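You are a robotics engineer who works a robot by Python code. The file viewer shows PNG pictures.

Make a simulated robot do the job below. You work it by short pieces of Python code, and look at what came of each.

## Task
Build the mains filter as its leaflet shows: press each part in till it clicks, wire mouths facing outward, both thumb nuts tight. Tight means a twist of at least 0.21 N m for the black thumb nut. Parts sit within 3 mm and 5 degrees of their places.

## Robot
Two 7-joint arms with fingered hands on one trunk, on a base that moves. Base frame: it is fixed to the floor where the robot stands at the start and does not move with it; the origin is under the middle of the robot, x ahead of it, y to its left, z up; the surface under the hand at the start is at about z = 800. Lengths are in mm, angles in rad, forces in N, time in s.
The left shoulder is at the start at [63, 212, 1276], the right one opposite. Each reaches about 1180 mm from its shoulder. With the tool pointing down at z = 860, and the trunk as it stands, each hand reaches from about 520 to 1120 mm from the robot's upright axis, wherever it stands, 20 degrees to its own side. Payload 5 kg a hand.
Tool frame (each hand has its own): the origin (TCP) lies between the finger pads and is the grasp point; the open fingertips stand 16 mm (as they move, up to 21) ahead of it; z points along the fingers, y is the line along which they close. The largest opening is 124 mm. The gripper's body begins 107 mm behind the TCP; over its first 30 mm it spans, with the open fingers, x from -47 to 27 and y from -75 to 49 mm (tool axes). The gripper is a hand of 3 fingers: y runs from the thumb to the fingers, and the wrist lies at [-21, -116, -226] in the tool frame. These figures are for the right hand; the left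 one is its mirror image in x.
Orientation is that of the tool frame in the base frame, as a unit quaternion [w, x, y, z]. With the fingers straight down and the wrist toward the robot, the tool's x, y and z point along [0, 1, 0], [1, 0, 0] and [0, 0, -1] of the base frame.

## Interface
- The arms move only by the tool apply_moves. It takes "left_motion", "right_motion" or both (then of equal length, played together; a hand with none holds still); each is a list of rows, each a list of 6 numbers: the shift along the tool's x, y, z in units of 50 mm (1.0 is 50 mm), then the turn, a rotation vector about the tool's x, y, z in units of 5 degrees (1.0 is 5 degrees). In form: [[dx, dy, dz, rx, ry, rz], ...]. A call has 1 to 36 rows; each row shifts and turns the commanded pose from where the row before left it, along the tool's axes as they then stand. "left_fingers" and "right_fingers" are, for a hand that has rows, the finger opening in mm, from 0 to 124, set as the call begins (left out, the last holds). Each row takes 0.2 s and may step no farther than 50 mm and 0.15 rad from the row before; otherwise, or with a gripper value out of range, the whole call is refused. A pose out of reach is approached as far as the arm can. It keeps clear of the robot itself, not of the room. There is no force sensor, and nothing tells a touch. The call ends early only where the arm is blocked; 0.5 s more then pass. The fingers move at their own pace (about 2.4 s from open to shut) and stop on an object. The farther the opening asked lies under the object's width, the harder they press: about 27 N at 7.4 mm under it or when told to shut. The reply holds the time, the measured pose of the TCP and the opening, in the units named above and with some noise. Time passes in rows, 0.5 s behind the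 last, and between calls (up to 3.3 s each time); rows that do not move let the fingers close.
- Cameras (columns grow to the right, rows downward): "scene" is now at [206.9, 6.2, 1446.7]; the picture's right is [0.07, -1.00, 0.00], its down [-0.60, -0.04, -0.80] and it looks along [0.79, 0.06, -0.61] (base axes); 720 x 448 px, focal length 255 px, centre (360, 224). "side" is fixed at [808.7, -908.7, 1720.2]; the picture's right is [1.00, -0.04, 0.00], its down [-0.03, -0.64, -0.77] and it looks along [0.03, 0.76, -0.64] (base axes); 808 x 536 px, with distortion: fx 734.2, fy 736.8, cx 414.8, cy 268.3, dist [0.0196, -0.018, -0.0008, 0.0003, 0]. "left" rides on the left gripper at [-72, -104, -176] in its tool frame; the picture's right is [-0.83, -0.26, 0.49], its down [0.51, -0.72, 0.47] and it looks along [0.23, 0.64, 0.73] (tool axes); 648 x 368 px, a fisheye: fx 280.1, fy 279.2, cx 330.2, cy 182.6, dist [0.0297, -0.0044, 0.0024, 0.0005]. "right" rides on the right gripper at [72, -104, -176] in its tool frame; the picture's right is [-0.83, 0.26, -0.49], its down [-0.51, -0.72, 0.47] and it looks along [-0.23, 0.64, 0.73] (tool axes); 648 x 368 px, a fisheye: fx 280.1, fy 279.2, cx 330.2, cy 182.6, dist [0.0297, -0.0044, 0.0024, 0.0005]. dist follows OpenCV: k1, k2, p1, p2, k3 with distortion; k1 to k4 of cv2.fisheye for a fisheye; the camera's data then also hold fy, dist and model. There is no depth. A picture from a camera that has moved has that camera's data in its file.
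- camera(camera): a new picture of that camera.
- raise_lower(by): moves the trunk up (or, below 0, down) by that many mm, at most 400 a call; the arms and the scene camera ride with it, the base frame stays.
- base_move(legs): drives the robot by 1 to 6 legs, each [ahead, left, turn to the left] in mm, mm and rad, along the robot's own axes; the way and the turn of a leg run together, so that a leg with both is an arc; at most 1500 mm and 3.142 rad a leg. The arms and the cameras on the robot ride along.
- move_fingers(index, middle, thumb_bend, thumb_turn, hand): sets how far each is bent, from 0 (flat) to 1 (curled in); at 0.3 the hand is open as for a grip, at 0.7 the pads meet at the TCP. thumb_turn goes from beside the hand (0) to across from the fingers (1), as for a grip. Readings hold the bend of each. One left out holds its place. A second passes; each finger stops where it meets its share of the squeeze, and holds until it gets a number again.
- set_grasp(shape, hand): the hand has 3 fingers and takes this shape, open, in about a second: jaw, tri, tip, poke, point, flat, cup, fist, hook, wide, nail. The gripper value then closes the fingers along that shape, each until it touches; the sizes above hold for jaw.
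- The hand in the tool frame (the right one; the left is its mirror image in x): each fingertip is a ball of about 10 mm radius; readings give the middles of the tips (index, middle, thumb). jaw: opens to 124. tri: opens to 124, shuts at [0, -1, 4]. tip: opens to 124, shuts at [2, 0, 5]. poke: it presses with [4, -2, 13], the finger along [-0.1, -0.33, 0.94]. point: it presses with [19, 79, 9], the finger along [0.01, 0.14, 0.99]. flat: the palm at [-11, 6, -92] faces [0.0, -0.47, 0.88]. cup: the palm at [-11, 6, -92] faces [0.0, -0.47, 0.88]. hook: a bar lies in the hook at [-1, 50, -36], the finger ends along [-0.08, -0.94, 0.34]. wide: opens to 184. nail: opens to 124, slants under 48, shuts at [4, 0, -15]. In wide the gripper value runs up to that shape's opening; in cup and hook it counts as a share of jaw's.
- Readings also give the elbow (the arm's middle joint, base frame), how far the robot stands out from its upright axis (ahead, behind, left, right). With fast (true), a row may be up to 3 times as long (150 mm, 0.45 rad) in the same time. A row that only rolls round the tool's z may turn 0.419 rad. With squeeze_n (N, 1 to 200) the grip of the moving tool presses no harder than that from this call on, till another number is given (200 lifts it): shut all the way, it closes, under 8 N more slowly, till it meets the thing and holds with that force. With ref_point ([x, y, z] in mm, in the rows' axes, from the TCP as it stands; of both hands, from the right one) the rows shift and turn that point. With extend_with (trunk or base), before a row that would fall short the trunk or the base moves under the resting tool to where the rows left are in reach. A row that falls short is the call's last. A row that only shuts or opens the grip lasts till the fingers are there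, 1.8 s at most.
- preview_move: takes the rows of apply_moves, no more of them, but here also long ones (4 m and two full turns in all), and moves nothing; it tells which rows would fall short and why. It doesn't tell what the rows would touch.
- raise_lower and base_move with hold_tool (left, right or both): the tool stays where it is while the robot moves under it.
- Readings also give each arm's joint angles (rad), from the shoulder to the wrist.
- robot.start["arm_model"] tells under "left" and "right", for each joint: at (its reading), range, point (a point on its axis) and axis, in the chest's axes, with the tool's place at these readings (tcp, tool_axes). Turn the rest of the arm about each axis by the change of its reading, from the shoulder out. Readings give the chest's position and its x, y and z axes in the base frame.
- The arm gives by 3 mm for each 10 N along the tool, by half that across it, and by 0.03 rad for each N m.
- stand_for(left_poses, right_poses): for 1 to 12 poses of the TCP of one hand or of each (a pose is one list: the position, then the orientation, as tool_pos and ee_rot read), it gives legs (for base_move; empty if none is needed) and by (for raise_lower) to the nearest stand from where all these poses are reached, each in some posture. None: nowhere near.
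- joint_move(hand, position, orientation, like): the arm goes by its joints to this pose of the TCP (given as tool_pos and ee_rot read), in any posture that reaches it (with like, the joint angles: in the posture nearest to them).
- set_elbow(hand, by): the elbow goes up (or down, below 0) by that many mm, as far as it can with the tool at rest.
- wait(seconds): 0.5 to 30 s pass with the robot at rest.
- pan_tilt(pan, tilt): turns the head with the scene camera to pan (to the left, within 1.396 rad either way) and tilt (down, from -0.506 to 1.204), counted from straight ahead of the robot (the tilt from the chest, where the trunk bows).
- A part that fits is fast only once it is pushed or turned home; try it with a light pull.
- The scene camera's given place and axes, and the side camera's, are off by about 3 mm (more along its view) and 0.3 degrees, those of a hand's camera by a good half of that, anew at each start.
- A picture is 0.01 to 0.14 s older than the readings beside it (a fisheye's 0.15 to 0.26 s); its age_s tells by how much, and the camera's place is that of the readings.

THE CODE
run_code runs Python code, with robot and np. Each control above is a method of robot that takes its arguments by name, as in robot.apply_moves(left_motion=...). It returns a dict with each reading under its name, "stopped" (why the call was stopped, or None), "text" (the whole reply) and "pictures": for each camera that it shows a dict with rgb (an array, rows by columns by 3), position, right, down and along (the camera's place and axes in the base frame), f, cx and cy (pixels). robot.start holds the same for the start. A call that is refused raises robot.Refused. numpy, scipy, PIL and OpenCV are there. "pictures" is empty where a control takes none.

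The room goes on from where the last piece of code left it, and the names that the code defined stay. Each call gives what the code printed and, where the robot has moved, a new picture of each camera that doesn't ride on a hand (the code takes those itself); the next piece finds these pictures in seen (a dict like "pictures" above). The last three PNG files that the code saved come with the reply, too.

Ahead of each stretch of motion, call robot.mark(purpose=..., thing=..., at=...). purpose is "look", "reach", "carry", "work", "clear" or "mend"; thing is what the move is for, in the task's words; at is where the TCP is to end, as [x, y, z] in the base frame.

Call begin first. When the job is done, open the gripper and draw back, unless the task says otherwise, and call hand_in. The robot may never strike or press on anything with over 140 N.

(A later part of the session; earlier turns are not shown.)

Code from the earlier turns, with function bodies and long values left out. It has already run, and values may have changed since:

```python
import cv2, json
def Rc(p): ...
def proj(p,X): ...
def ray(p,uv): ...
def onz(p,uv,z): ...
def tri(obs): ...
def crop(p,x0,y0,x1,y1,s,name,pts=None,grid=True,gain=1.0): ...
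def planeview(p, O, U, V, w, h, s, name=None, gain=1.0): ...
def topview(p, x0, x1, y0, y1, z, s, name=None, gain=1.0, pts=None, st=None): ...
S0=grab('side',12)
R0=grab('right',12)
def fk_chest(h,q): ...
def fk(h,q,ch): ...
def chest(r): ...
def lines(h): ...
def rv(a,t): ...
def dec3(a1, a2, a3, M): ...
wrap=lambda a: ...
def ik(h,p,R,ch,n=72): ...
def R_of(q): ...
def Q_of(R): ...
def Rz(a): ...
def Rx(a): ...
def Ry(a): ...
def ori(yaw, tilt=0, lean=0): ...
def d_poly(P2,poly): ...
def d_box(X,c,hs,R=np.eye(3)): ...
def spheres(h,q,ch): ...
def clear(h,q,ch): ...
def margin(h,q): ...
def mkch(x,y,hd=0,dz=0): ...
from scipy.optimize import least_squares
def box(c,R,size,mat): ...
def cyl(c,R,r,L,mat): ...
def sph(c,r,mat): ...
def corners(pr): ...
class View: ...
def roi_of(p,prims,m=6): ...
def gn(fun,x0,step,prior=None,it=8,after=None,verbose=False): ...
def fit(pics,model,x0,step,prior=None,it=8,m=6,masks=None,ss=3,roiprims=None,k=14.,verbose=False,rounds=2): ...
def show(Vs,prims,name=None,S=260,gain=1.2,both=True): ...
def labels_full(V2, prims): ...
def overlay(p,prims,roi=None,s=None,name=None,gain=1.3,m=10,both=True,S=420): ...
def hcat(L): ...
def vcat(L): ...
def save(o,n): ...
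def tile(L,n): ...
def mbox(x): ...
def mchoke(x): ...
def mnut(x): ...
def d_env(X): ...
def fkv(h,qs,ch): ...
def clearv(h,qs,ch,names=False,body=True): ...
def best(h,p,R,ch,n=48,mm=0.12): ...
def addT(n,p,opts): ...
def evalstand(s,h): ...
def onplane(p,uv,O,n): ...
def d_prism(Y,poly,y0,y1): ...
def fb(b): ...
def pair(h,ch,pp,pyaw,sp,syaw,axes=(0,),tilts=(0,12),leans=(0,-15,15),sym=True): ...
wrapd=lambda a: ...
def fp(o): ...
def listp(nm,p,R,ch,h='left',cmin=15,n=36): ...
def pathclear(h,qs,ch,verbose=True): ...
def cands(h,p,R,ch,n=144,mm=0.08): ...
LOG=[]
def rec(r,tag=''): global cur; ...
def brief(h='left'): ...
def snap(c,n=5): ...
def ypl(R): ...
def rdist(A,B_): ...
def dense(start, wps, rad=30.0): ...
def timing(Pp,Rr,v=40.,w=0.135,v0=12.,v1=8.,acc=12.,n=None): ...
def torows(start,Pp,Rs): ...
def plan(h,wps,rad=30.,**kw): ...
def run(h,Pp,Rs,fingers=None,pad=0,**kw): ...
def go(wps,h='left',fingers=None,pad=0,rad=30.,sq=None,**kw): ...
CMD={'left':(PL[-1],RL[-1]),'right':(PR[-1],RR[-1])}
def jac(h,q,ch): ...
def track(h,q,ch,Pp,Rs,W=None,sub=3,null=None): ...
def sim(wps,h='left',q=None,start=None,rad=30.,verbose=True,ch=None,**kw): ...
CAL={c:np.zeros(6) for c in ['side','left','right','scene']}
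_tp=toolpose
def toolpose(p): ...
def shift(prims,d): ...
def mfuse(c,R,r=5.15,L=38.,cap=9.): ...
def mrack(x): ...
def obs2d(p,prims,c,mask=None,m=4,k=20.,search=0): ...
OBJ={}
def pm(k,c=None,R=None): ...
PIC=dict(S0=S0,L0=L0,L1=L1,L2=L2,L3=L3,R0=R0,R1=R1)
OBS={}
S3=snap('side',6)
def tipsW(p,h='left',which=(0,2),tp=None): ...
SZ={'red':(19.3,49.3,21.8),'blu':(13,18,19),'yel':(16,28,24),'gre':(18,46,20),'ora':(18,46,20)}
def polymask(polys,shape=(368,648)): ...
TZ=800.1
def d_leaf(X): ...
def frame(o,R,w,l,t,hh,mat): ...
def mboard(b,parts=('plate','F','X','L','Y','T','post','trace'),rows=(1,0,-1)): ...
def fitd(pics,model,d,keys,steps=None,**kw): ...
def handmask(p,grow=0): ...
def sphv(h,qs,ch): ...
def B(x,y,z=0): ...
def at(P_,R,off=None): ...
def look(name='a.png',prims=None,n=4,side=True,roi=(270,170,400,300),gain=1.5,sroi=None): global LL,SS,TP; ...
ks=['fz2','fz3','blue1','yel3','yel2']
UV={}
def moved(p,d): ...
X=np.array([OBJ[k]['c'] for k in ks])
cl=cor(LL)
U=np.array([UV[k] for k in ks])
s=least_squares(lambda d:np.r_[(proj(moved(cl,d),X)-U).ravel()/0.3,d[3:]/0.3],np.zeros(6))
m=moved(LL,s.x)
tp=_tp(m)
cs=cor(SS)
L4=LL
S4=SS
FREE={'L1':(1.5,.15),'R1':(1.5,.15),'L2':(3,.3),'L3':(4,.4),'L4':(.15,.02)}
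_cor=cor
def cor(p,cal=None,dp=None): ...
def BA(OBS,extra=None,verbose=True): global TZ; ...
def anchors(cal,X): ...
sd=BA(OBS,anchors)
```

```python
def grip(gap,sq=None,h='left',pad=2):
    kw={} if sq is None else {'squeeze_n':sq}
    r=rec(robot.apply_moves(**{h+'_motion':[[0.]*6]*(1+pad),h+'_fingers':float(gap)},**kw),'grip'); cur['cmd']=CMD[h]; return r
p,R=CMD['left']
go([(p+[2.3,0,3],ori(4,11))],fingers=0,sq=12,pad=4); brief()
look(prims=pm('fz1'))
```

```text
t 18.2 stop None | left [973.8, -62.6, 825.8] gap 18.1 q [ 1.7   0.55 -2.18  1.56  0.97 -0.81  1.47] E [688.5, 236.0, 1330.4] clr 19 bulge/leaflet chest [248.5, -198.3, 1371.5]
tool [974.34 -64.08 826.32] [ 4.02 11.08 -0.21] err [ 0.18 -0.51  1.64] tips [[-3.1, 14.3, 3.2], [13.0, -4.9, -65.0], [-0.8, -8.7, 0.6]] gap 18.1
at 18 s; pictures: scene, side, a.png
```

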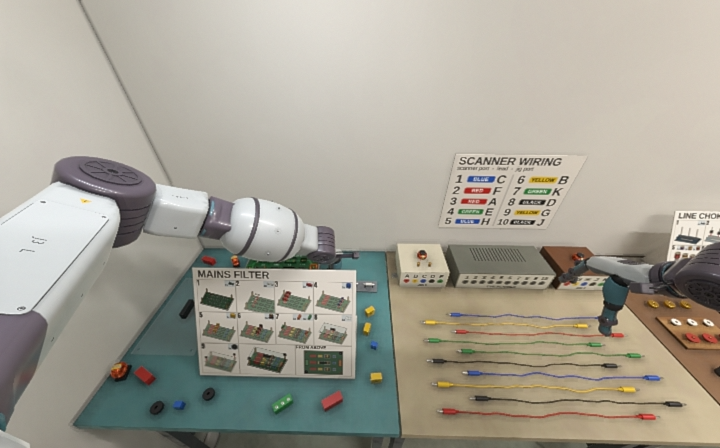

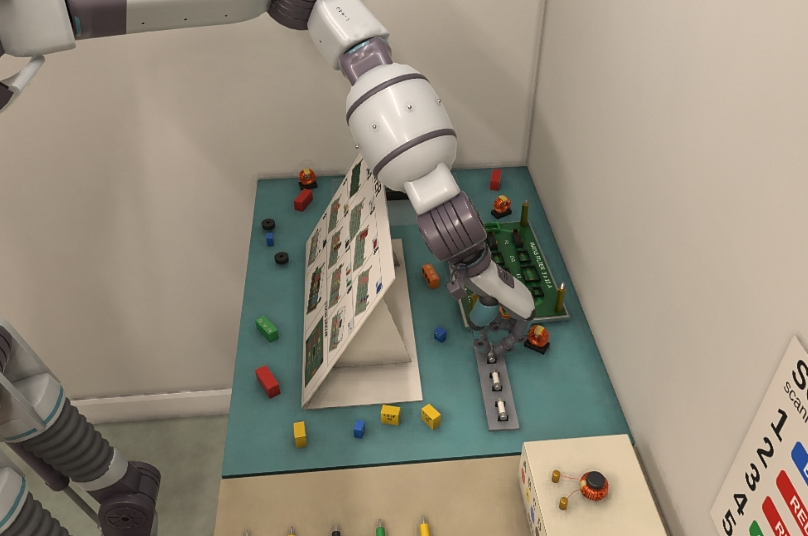

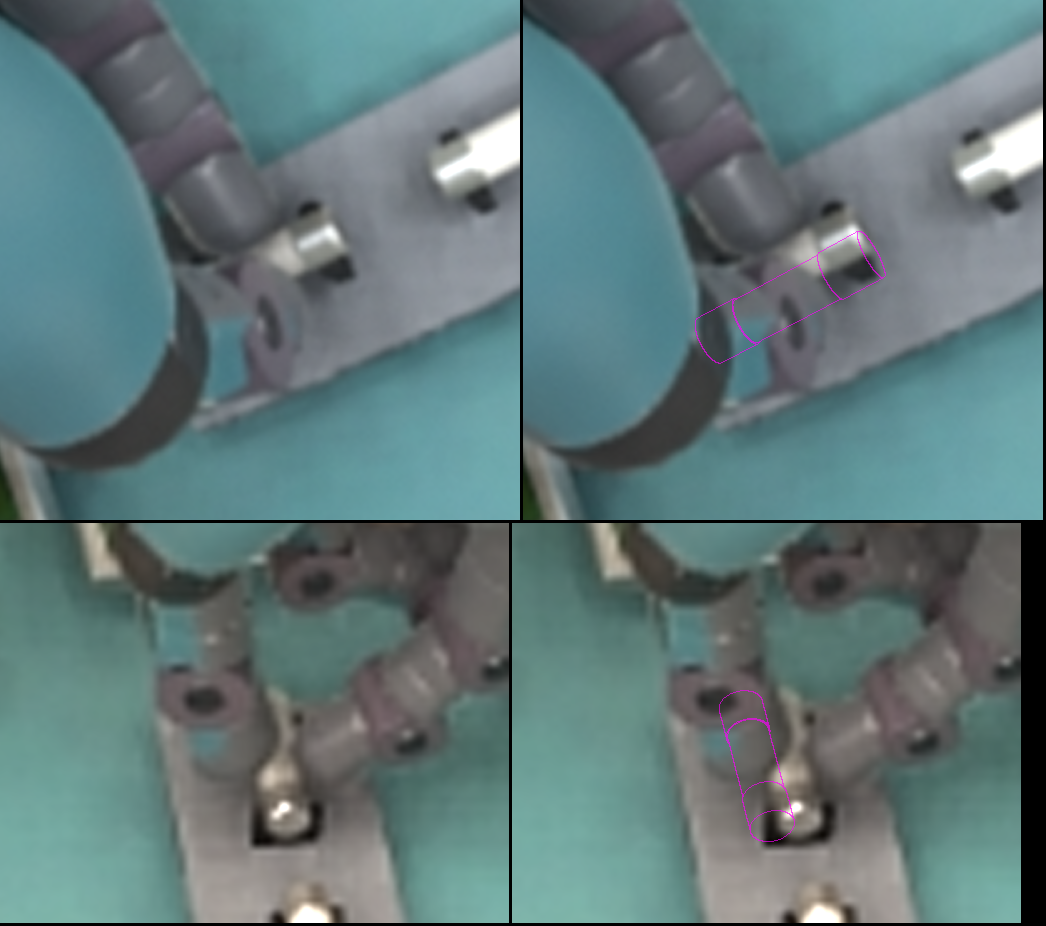

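```python
cl,cs=cor(LL),cor(SS)
crop(cs,465,325,520,365,22,'a.png',gain=1.6,pts=proj(cs,tipsW(LL)))
crop(cl,300,200,370,275,14,'b.png',gain=1.7,pts=proj(cl,tipsW(LL)))
print(cur['text']); print(tipsW(LL))
for k in ['fz2','fz3']:
    x,s_,Vs=fit([cl,cs],lambda x:mfuse(x[:3],Rz(x[3])),[*(OBJ[k]['c']+([3,0,0] if k=='fz2' else [0,0,0])),6],[.3,.3,.4,1],masks=[handmask(LL),None],m=3); print(k,x)
```

```text
clock: 18.2
left_tool_pos: [973.8, -62.6, 825.8]
left_ee_rot: [-0.066, 0.678, 0.729, -0.07]
left_finger_gap: 18.1
left_shape: tip
left_bend: [0.68, 0.97, 0.66, 1.0]
left_fingertips: [[-3.1, 14.3, 3.2], [13.0, -4.9, -65.0], [-0.8, -8.7, 0.6]]
left_joint angles: [1.698, 0.552, -2.18, 1.559, 0.969, -0.81, 1.468]
left_elbow: [688.5, 236.0, 1330.4]
right_tool_pos: [790.3, -709.9, 1031.3]
right_ee_rot: [0.001, 0.706, 0.708, -0.001]
right_finger_gap: 123.6
right_shape: jaw
right_bend: [0.3, 0.3, 0.3, 0.97]
right_fingertips: [[9.1, 71.3, 4.3], [-16.1, 72.9, 5.8], [-0.4, -72.2, 1.6]]
right_joint angles: [0.806, 1.646, -0.941, 2.077, -2.089, 0.73, -2.438]
right_elbow: [280.6, -888.3, 1387.4]
left joints allow a turn about the tool's z of: [0.524, -2.618]
trunk travel left (down, up): [-552.0, 12.0]
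robot x, y, heading: [254.1, -198.3, 0.003]
stands out: [795.0, 260.0, 534.0, 770.0]
chest position: [248.5, -198.3, 1371.5]
chest axes: [[0.9858, 0.0026, -0.168], [-0.0026, 1.0, 0.0001], [0.168, 0.0004, 0.9858]]
head pan, tilt: [0.07, 0.651]
[array([987.94, -66.22, 820.43]), array([965.76, -65.48, 827.4 ])]
fz2 [ 979.87 -124.22  814.67    0.8 ]
fz3 [ 981.55 -183.69  814.7     1.11]
at 18 s; pictures: a.png, b.png
```

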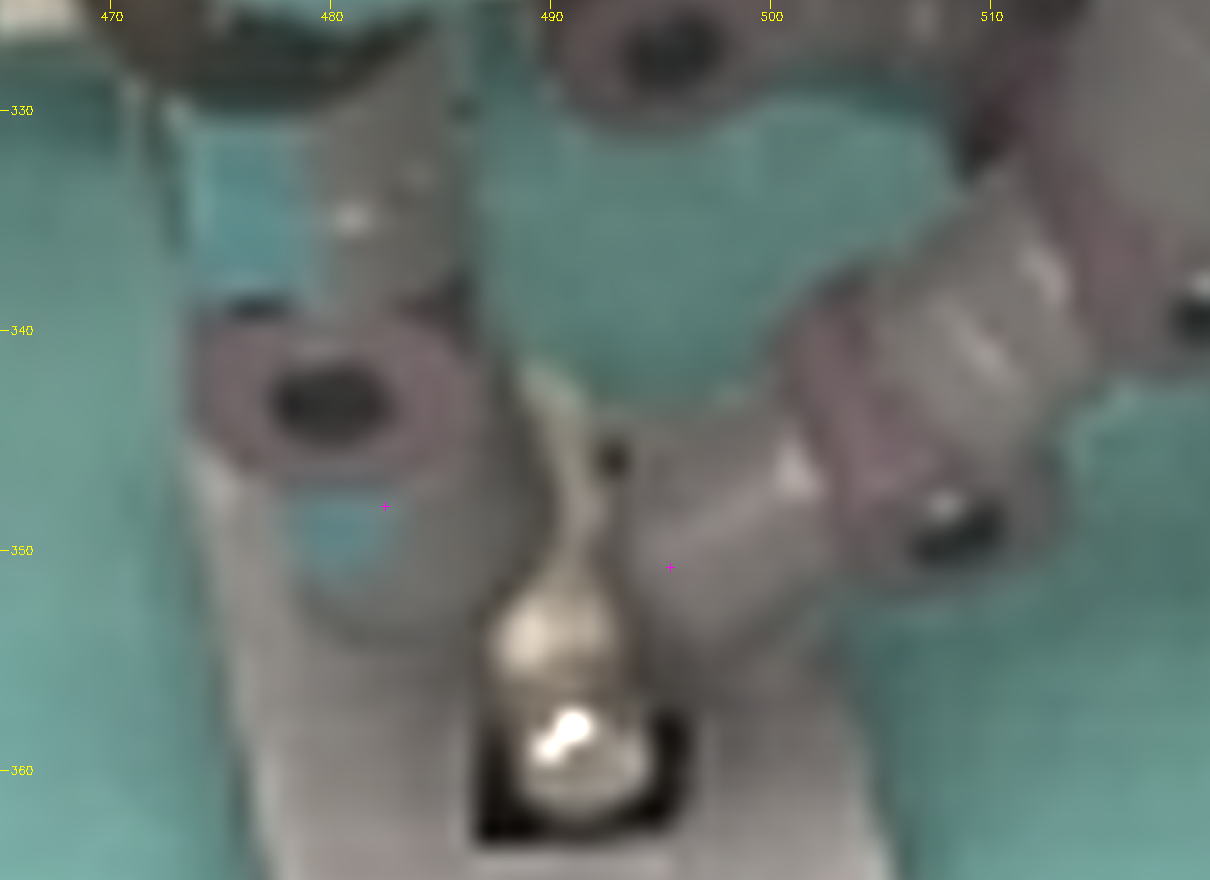

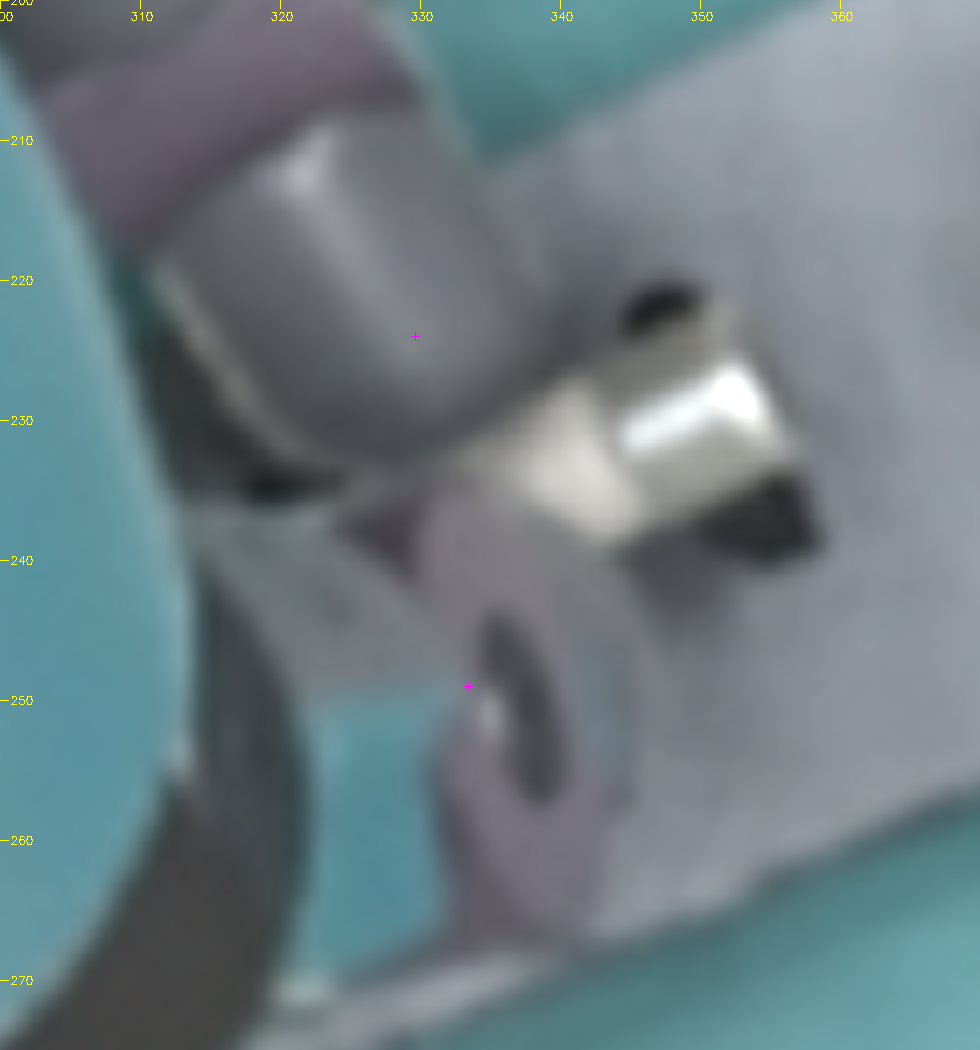

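```python
OBJ['fz2']['c']=np.array([979.9,-124.2,815.0]); OBJ['fz3']['c']=np.array([981.55,-183.7,815.0]); OBJ['fz1']['c']=np.array([978.2,-64.3,815.0])
for k in ('fz1','fz2','fz3'): OBJ[k]['yaw']=1.6
robot.mark(purpose='carry',thing='fuse',at=B(-52,80,30).round(1).tolist())
p,R=CMD['left']
go([(p+[0,0,12],R)],pad=2,v=6,v0=4,v1=4); brief()
look(prims=pm('fz1'))
```

```text
t 19.7 stop None | left [974.5, -62.8, 837.0] gap 0.0 q [ 1.71  0.56 -2.17  1.57  0.98 -0.82  1.46] E [685.4, 242.8, 1335.2] clr 22 wrist/leaflet chest [248.9, -198.2, 1371.4]
tool [974.3  -64.44 838.46] [ 4.03 11.2  -0.13] err [ 0.14 -0.87  1.78] tips [[-3.1, 8.6, 6.2], [12.0, -4.6, -56.8], [0.3, -8.5, 4.4]] gap 0.0
at 21 s; pictures: scene, side, a.png
```

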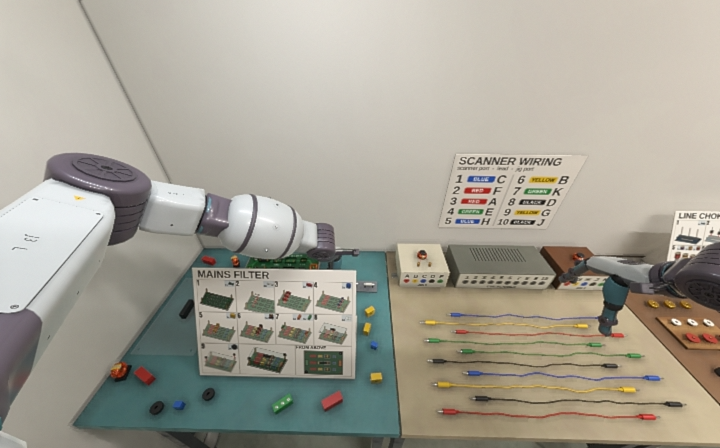

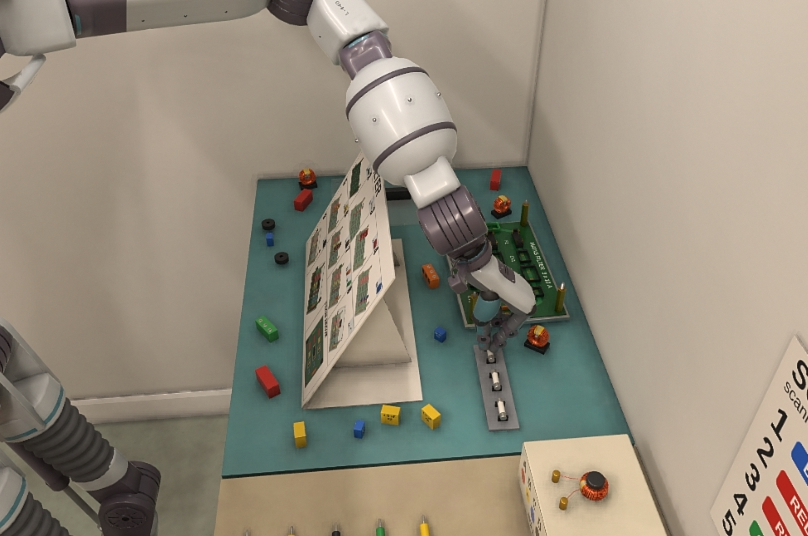

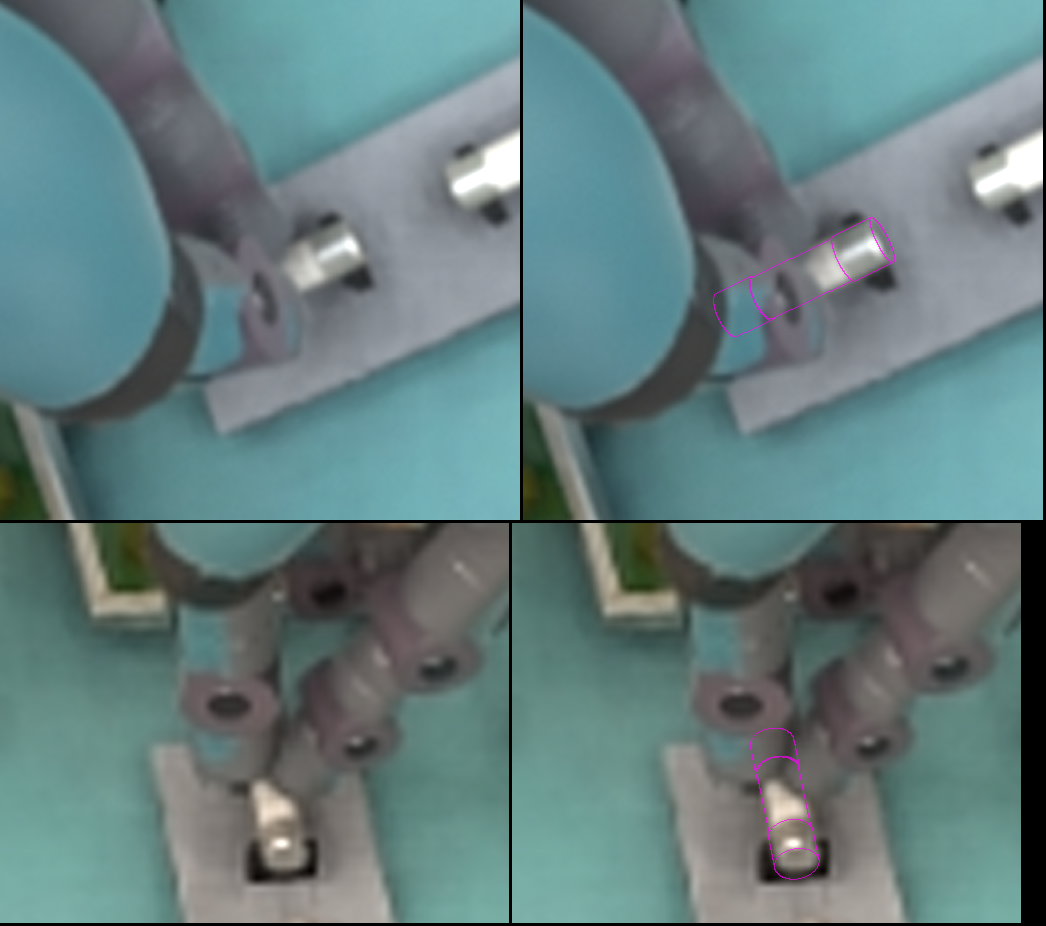

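```python
S5=SS
look(prims=pm('fz1'))
def shiftof(a,b,roi):
    x0,y0,x1,y1=roi; A=a['f32'][y0:y1,x0:x1].mean(-1); Bq=b['f32'][y0:y1,x0:x1].mean(-1)
    M=np.eye(2,3,dtype=np.float32); cc,M=cv2.findTransformECC(A,Bq,M,cv2.MOTION_TRANSLATION,(3,60,1e-6),None,3); return M[:,2].round(2),round(cc,3)
for nm,b in [('hover',S3),('state1',S4),('now',SS)]:
    print(nm,shiftof(S0,b,(365,235,405,300)),shiftof(S0,b,(385,370,430,410)),shiftof(S0,b,(250,360,290,402)))
print([ (l['clock'],l['left_joint angles']) for l in LOG[-5:]])
print(robot.preview_move(left_motion=[[0,0,0,0,0,0]])['text'],tipsW(LL))
```

```text
tool [974.22 -64.45 838.37] [ 4.03 11.21 -0.13] err [ 0.05 -0.87  1.69] tips [[-3.1, 8.6, 6.2], [12.0, -4.6, -56.8], [0.3, -8.5, 4.4]] gap 0.0
hover (array([-0.2 ,  0.21], dtype=float32), 0.928) (array([-0.09,  0.07], dtype=float32), 0.994) (array([-0.67,  0.3 ], dtype=float32), 0.922)
state1 (array([-0.21,  0.2 ], dtype=float32), 0.928) (array([-0.08,  0.07], dtype=float32), 0.995) (array([-0.65,  0.29], dtype=float32), 0.921)
now (array([-0.21,  0.19], dtype=float32), 0.927) (array([-0.09,  0.07], dtype=float32), 0.995) (array([-0.67,  0.3 ], dtype=float32), 0.921)
[(15.1, [1.791, 0.583, -2.166, 1.628, 1.127, -0.873, 1.368]), (16.1, [1.691, 0.552, -2.169, 1.55, 0.991, -0.815, 1.443]), (16.6, [1.691, 0.553, -2.169, 1.553, 0.981, -0.815, 1.45]), (18.2, [1.698, 0.552, -2.18, 1.559, 0.969, -0.81, 1.468]), (19.7, [1.712, 0.56, -2.173, 1.573, 0.981, -0.822, 1.459])]
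every row is in reach
left fingertips at the last pose, as now bent (base frame): [[981.0, -65.0, 829.0], [981.0, -49.0, 897.0], [965.0, -62.0, 833.0]] [array([981.64, -67.02, 830.61]), array([965.02, -64.78, 835.71])]
at 24 s; pictures: scene, side, a.png
```

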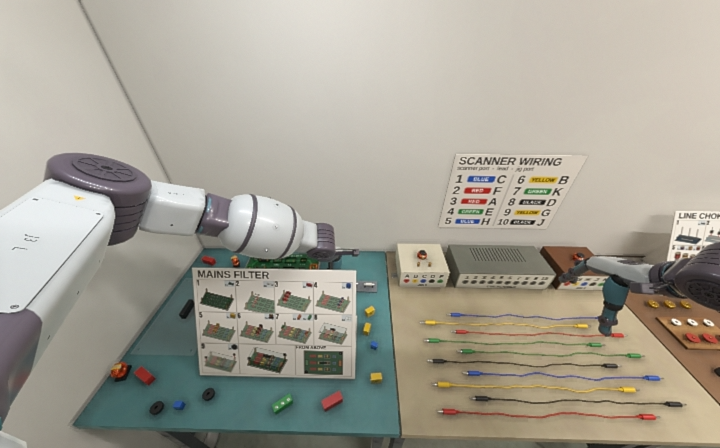

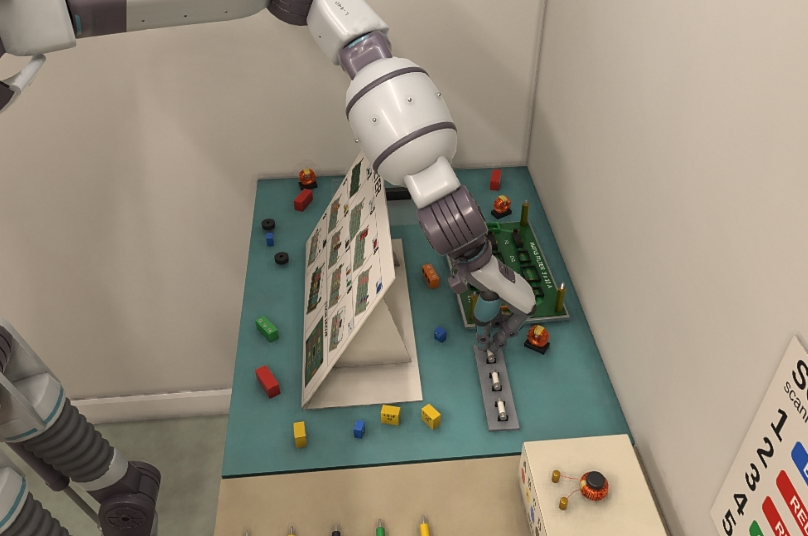

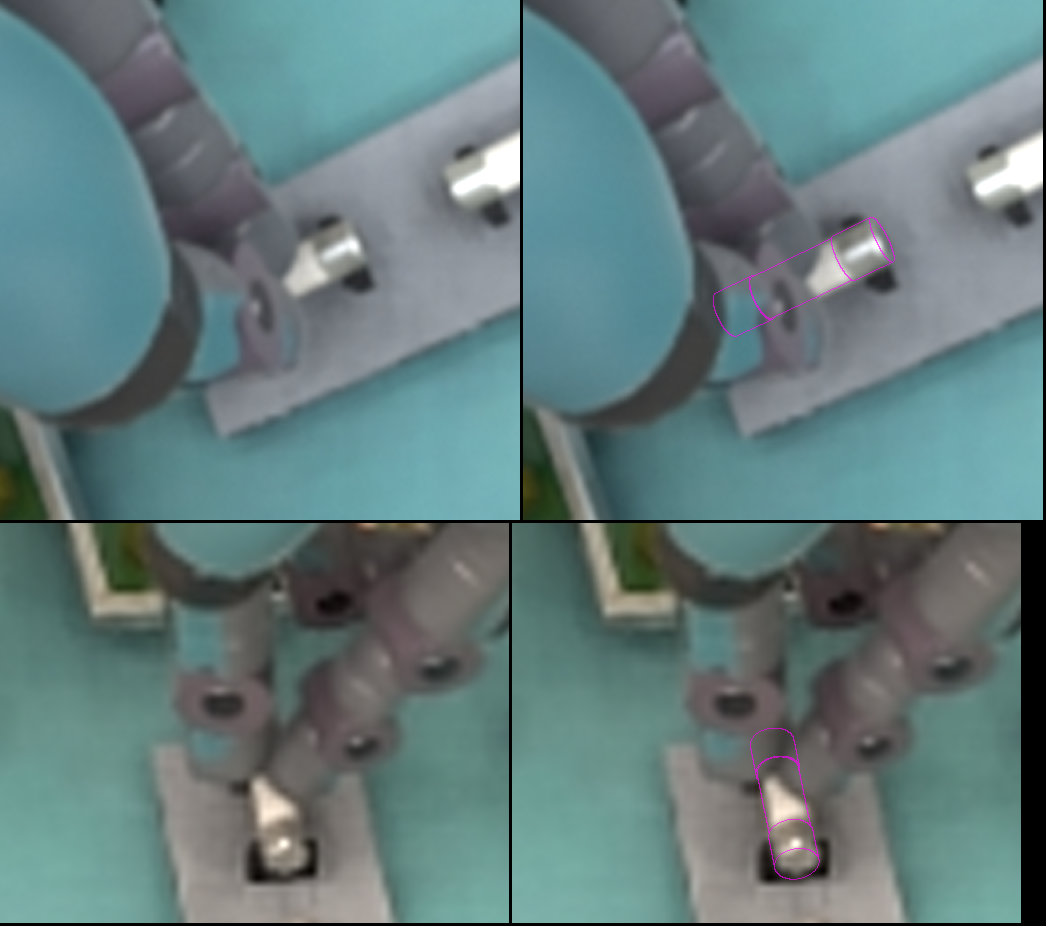

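```python
def sync(): CMD['left']=(TP[0].copy(),TP[1].copy())
sync(); PIN=np.array([-1.4,1.5,5.3])
fz=OBJ['fz1']['c']; g=at(fz+[0,0,1.5],ori(1.6,9.5)); print(g[0])
qs,c,mg=sim([g])
robot.mark(purpose='mend',thing='fuse',at=g[0].round(1).tolist())
if c.min()>11:
    P1,R1_=plan('left',[(g[0]+[0,0,17],g[1])],n=3); P2,R2_=timing(*dense((P1[-1],R1_[-1]),[g]),v=6,v0=4,v1=3)
    run('left',np.r_[P1,P2],np.r_[R1_,R2_],fingers=21,pad=2); brief()
    look(prims=pm('fz1')); print(tipsW(LL))
```

```text
[977.56 -62.92 821.97]
rows 2 minclr 14 bulge/leaflet @1 [978. -63. 822.] | end clr 14 bulge/leaflet | margin 0.39 @1 | dq 0.04 err 0.0 | qend [ 1.69  0.56 -2.18  1.56  0.92 -0.79  1.46]
t 26.1 stop None | left [979.4, -60.9, 825.3] gap 21.0 q [ 1.69  0.56 -2.18  1.56  0.9  -0.78  1.48] E [683.6, 242.1, 1329.1] clr 15 bulge/leaflet chest [246.6, -199.6, 1371.9]
tool [978.87 -61.36 826.48] [1.59 8.74 0.17] err [1.31 1.56 4.51] tips [[-2.4, 17.5, 3.3], [12.9, -4.8, -57.0], [-0.3, -20.5, 3.7]] gap 21.0
[array([995.73, -63.3 , 820.57]), array([958.06, -62.25, 825.94])]
at 26 s; pictures: scene, side, a.png
```

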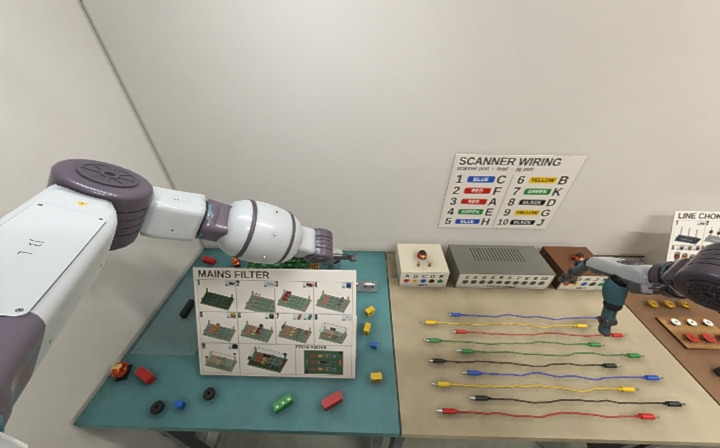

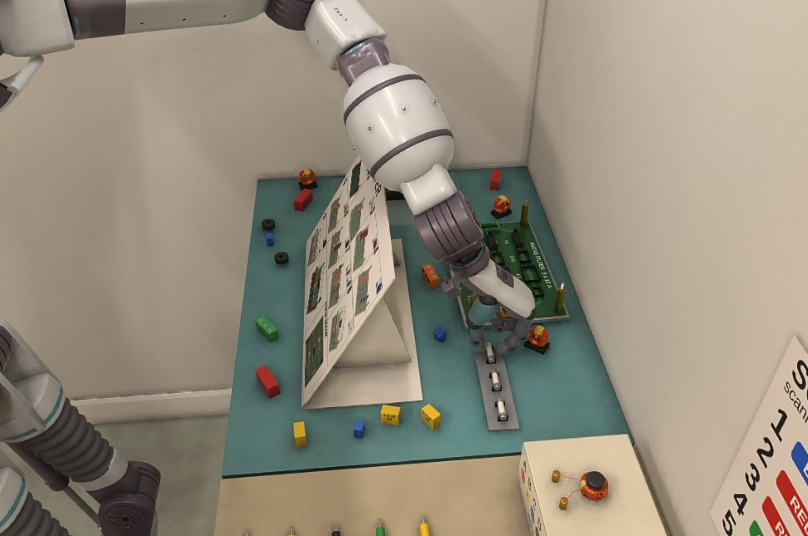

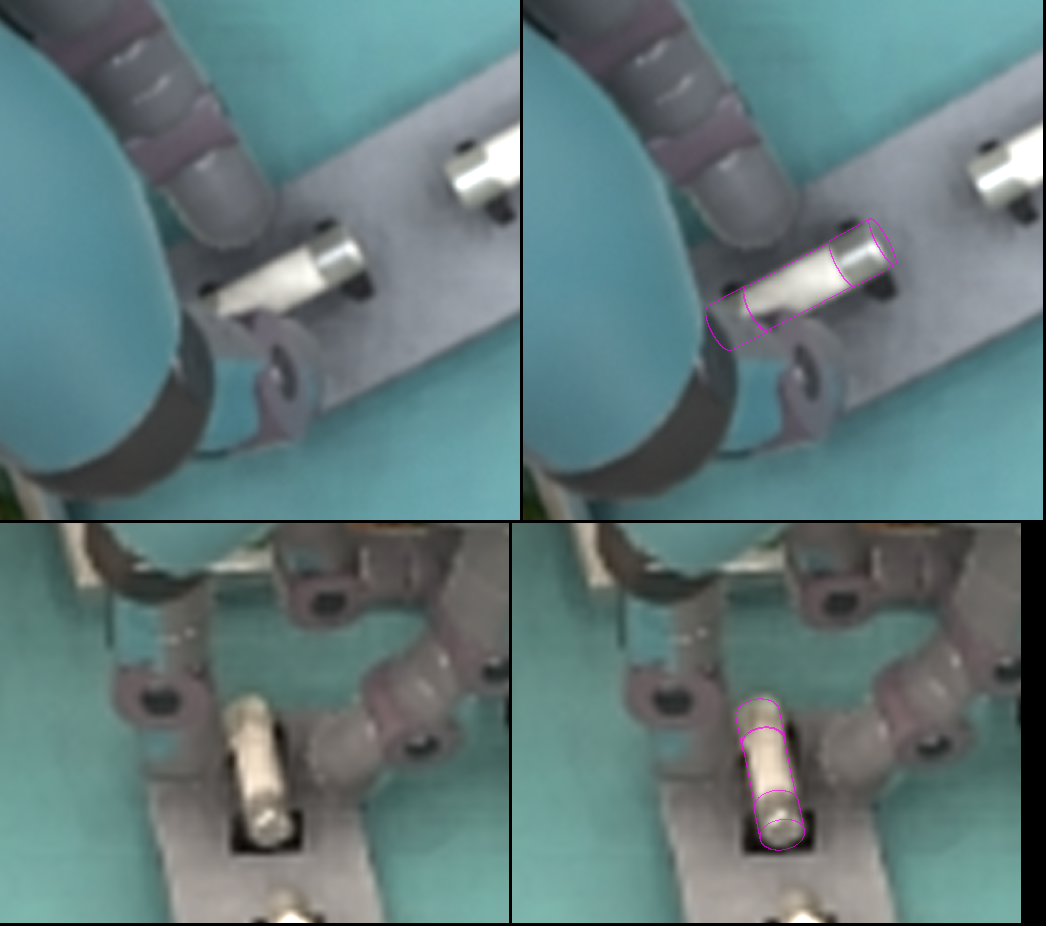

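```python
a=LOG[-2]; print(a['clock'],cur['text'])
p0,R0_,_,_=fk('left',a['left_joint angles'],chest(a))
Pall=np.r_[P1,P2]; Rall=np.r_[R1_,R2_]
st0=(np.array([974.22,-64.45,838.37]),ori(4.03,11.21,-0.13))
Pq=[p0+R0_@st0[1].T@(x-st0[0]) for x in Pall]; Rq=[R0_@st0[1].T@x for x in Rall]
qs=track('left',a['left_joint angles'],chest(a),Pq,Rq); dq=np.array(cur['left_joint angles'])-qs[-1]; print(np.array2string(dq,precision=4))
p_,R_,pts,axs=fk('left',cur['left_joint angles'],chest(cur)); W=pts[5]; f=pts[4]-W; f/=np.linalg.norm(f)
for nm,c,F,n in [('tip',p_,np.array([0,0,1.]),7),('bulge',W+f*130,np.array([.44,0,.89]),5),('wrist',W,np.array([1,0,0.]),5)]:
    print(nm,np.array([np.cross(c-pts[i],F)@axs[i]/1000*(i<n) for i in range(7)]))
print(robot.preview_move(left_motion=[[0,0,0,0,0,0]])['text'])
cs=cor(SS); crop(cs,465,325,520,365,22,'a.png',gain=1.6,pts=proj(cs,tipsW(LL)))
C2=snap('scene',6); crop(C2,190,190,380,300,7,'b.png');
```

```text
19.7 clock: 26.1
left_tool_pos: [979.4, -60.9, 825.3]
left_ee_rot: [-0.051, 0.694, 0.716, -0.055]
left_finger_gap: 21.0
left_shape: tip
left_bend: [0.64, 0.93, 0.64, 1.0]
left_fingertips: [[-2.4, 17.5, 3.3], [12.9, -4.8, -57.0], [-0.3, -20.5, 3.7]]
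left_joint angles: [1.689, 0.564, -2.178, 1.564, 0.899, -0.778, 1.475]
left_elbow: [683.6, 242.1, 1329.1]
right_tool_pos: [789.4, -709.6, 1030.1]
right_ee_rot: [0.001, 0.706, 0.708, -0.001]
right_finger_gap: 123.6
right_shape: jaw
right_bend: [0.3, 0.3, 0.3, 0.97]
right_fingertips: [[9.1, 71.3, 4.3], [-16.1, 72.9, 5.8], [-0.4, -72.2, 1.6]]
right_joint angles: [0.805, 1.644, -0.942, 2.077, -2.089, 0.73, -2.44]
right_elbow: [283.7, -891.5, 1385.8]
left joints allow a turn about the tool's z of: [0.524, -2.793]
trunk travel left (down, up): [-552.0, 12.0]
robot x, y, heading: [254.1, -198.3, 0.005]
stands out: [795.0, 260.0, 539.0, 770.0]
chest position: [246.6, -199.6, 1371.9]
chest axes: [[0.9861, 0.0027, -0.1662], [-0.0027, 1.0, -0.0002], [0.1662, 0.0006, 0.9861]]
head pan, tilt: [0.07, 0.651]
[ 0.0027  0.005   0.0013  0.0065 -0.017   0.0025  0.0122]
tip [ 0.71 -0.    0.45 -0.04 -0.05  0.03  0.01]
bulge [ 0.61 -0.01  0.3  -0.12 -0.   -0.   -0.  ]
wrist [ 0.3   0.05  0.17 -0.36  0.    0.    0.  ]
every row is in reach
left fingertips at the last pose, as now bent (base frame): [[995.0, -62.0, 813.0], [982.0, -47.0, 877.0], [957.0, -61.0, 819.0]]
at 26 s; pictures: scene, side, a.png, b.png
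```

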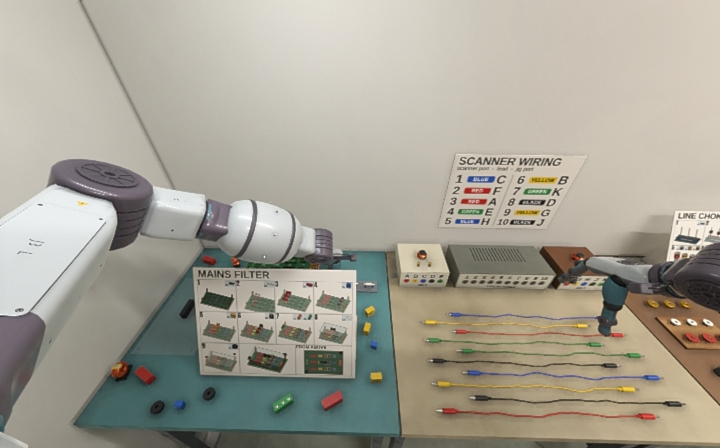

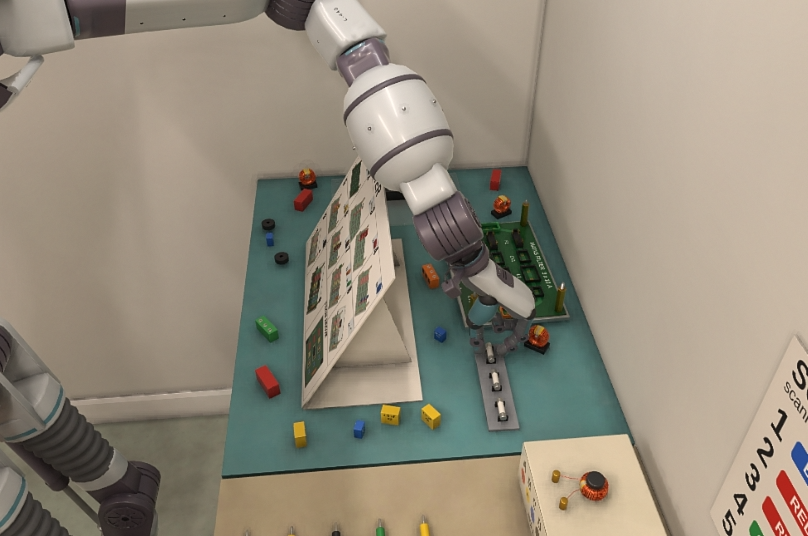

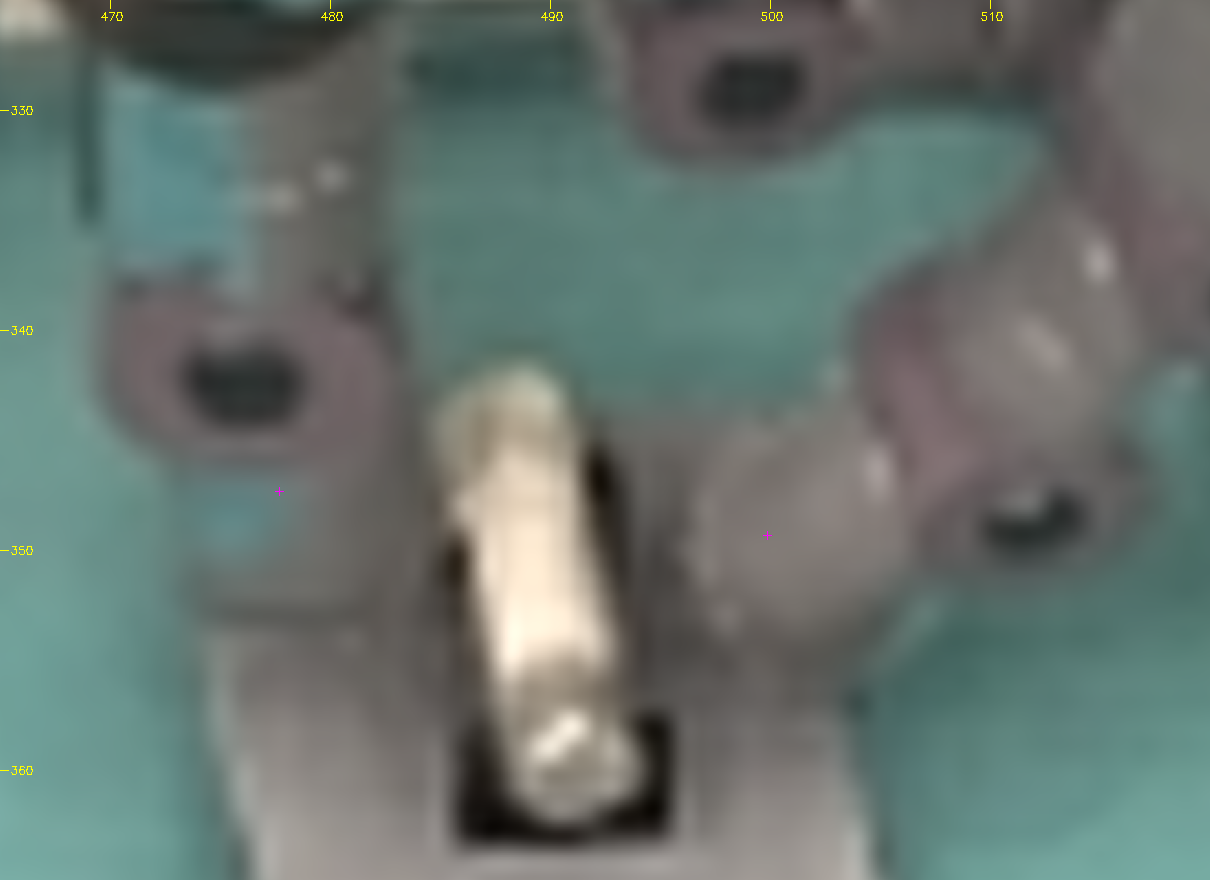

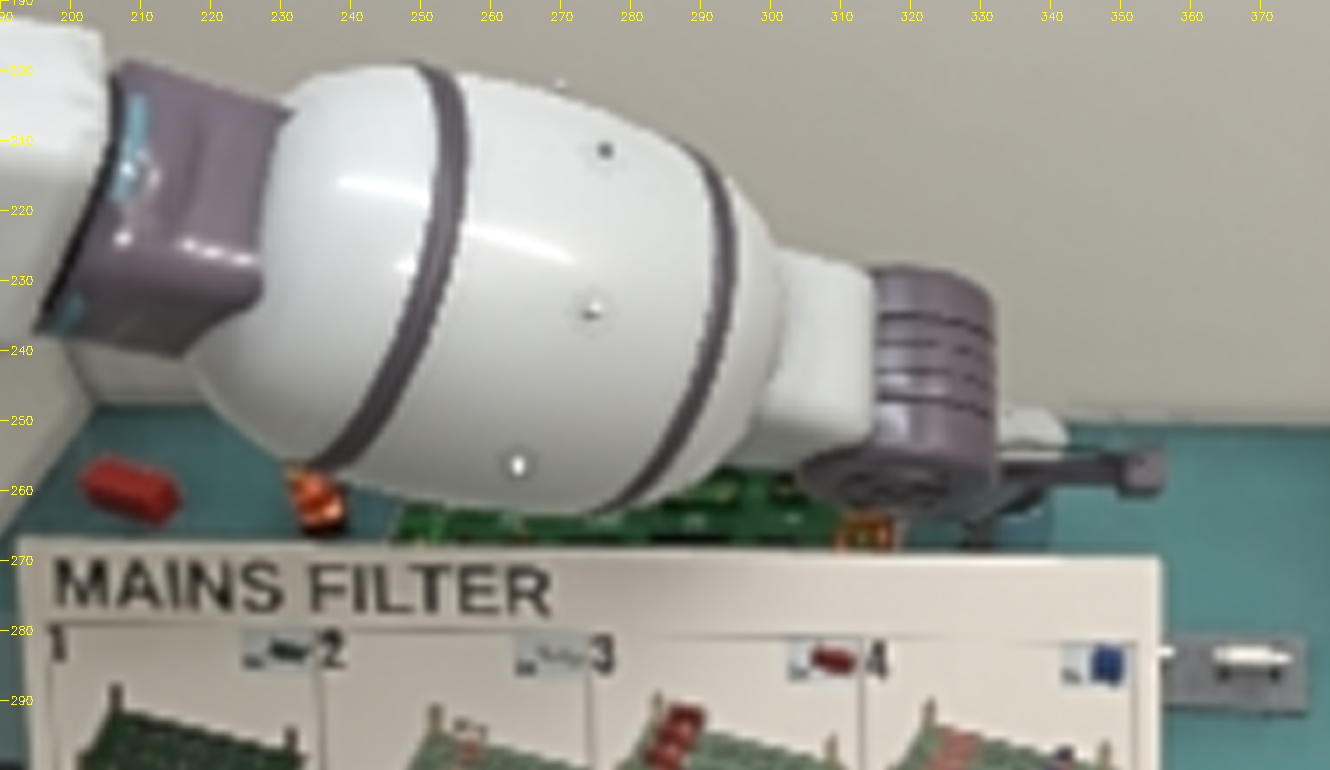

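```python
g=at(fz+[0,0,1.2],ori(1.6,13.5)); print(g[0]); sim([g])
go([g],pad=2,n=2); brief()
look(prims=pm('fz1')); print(tipsW(LL))
```

```text
[977.94 -62.91 821.7 ]
rows 2 minclr 20 bulge/leaflet @0 [978. -63. 822.] | end clr 24 bulge/leaflet | margin 0.38 @1 | dq 0.11 err 0.0 | qend [ 1.7   0.53 -2.19  1.51  1.07 -0.77  1.35]
t 27.4 stop None | left [980.5, -60.2, 825.8] gap 20.1 q [ 1.67  0.56 -2.12  1.52  1.02 -0.81  1.34] E [685.9, 244.8, 1317.4] clr 19 bulge/leaflet chest [246.6, -199.9, 1371.4]
tool [979.85 -62.11 826.79] [ 1.73 12.61  0.19] err [1.91 0.79 5.09] tips [[-1.6, 18.2, 5.2], [12.9, -4.8, -57.0], [-0.3, -20.5, 3.7]] gap 20.1
[array([996.51, -63.23, 817.75]), array([959.05, -63.05, 827.66])]
at 27 s; pictures: scene, side, a.png
```

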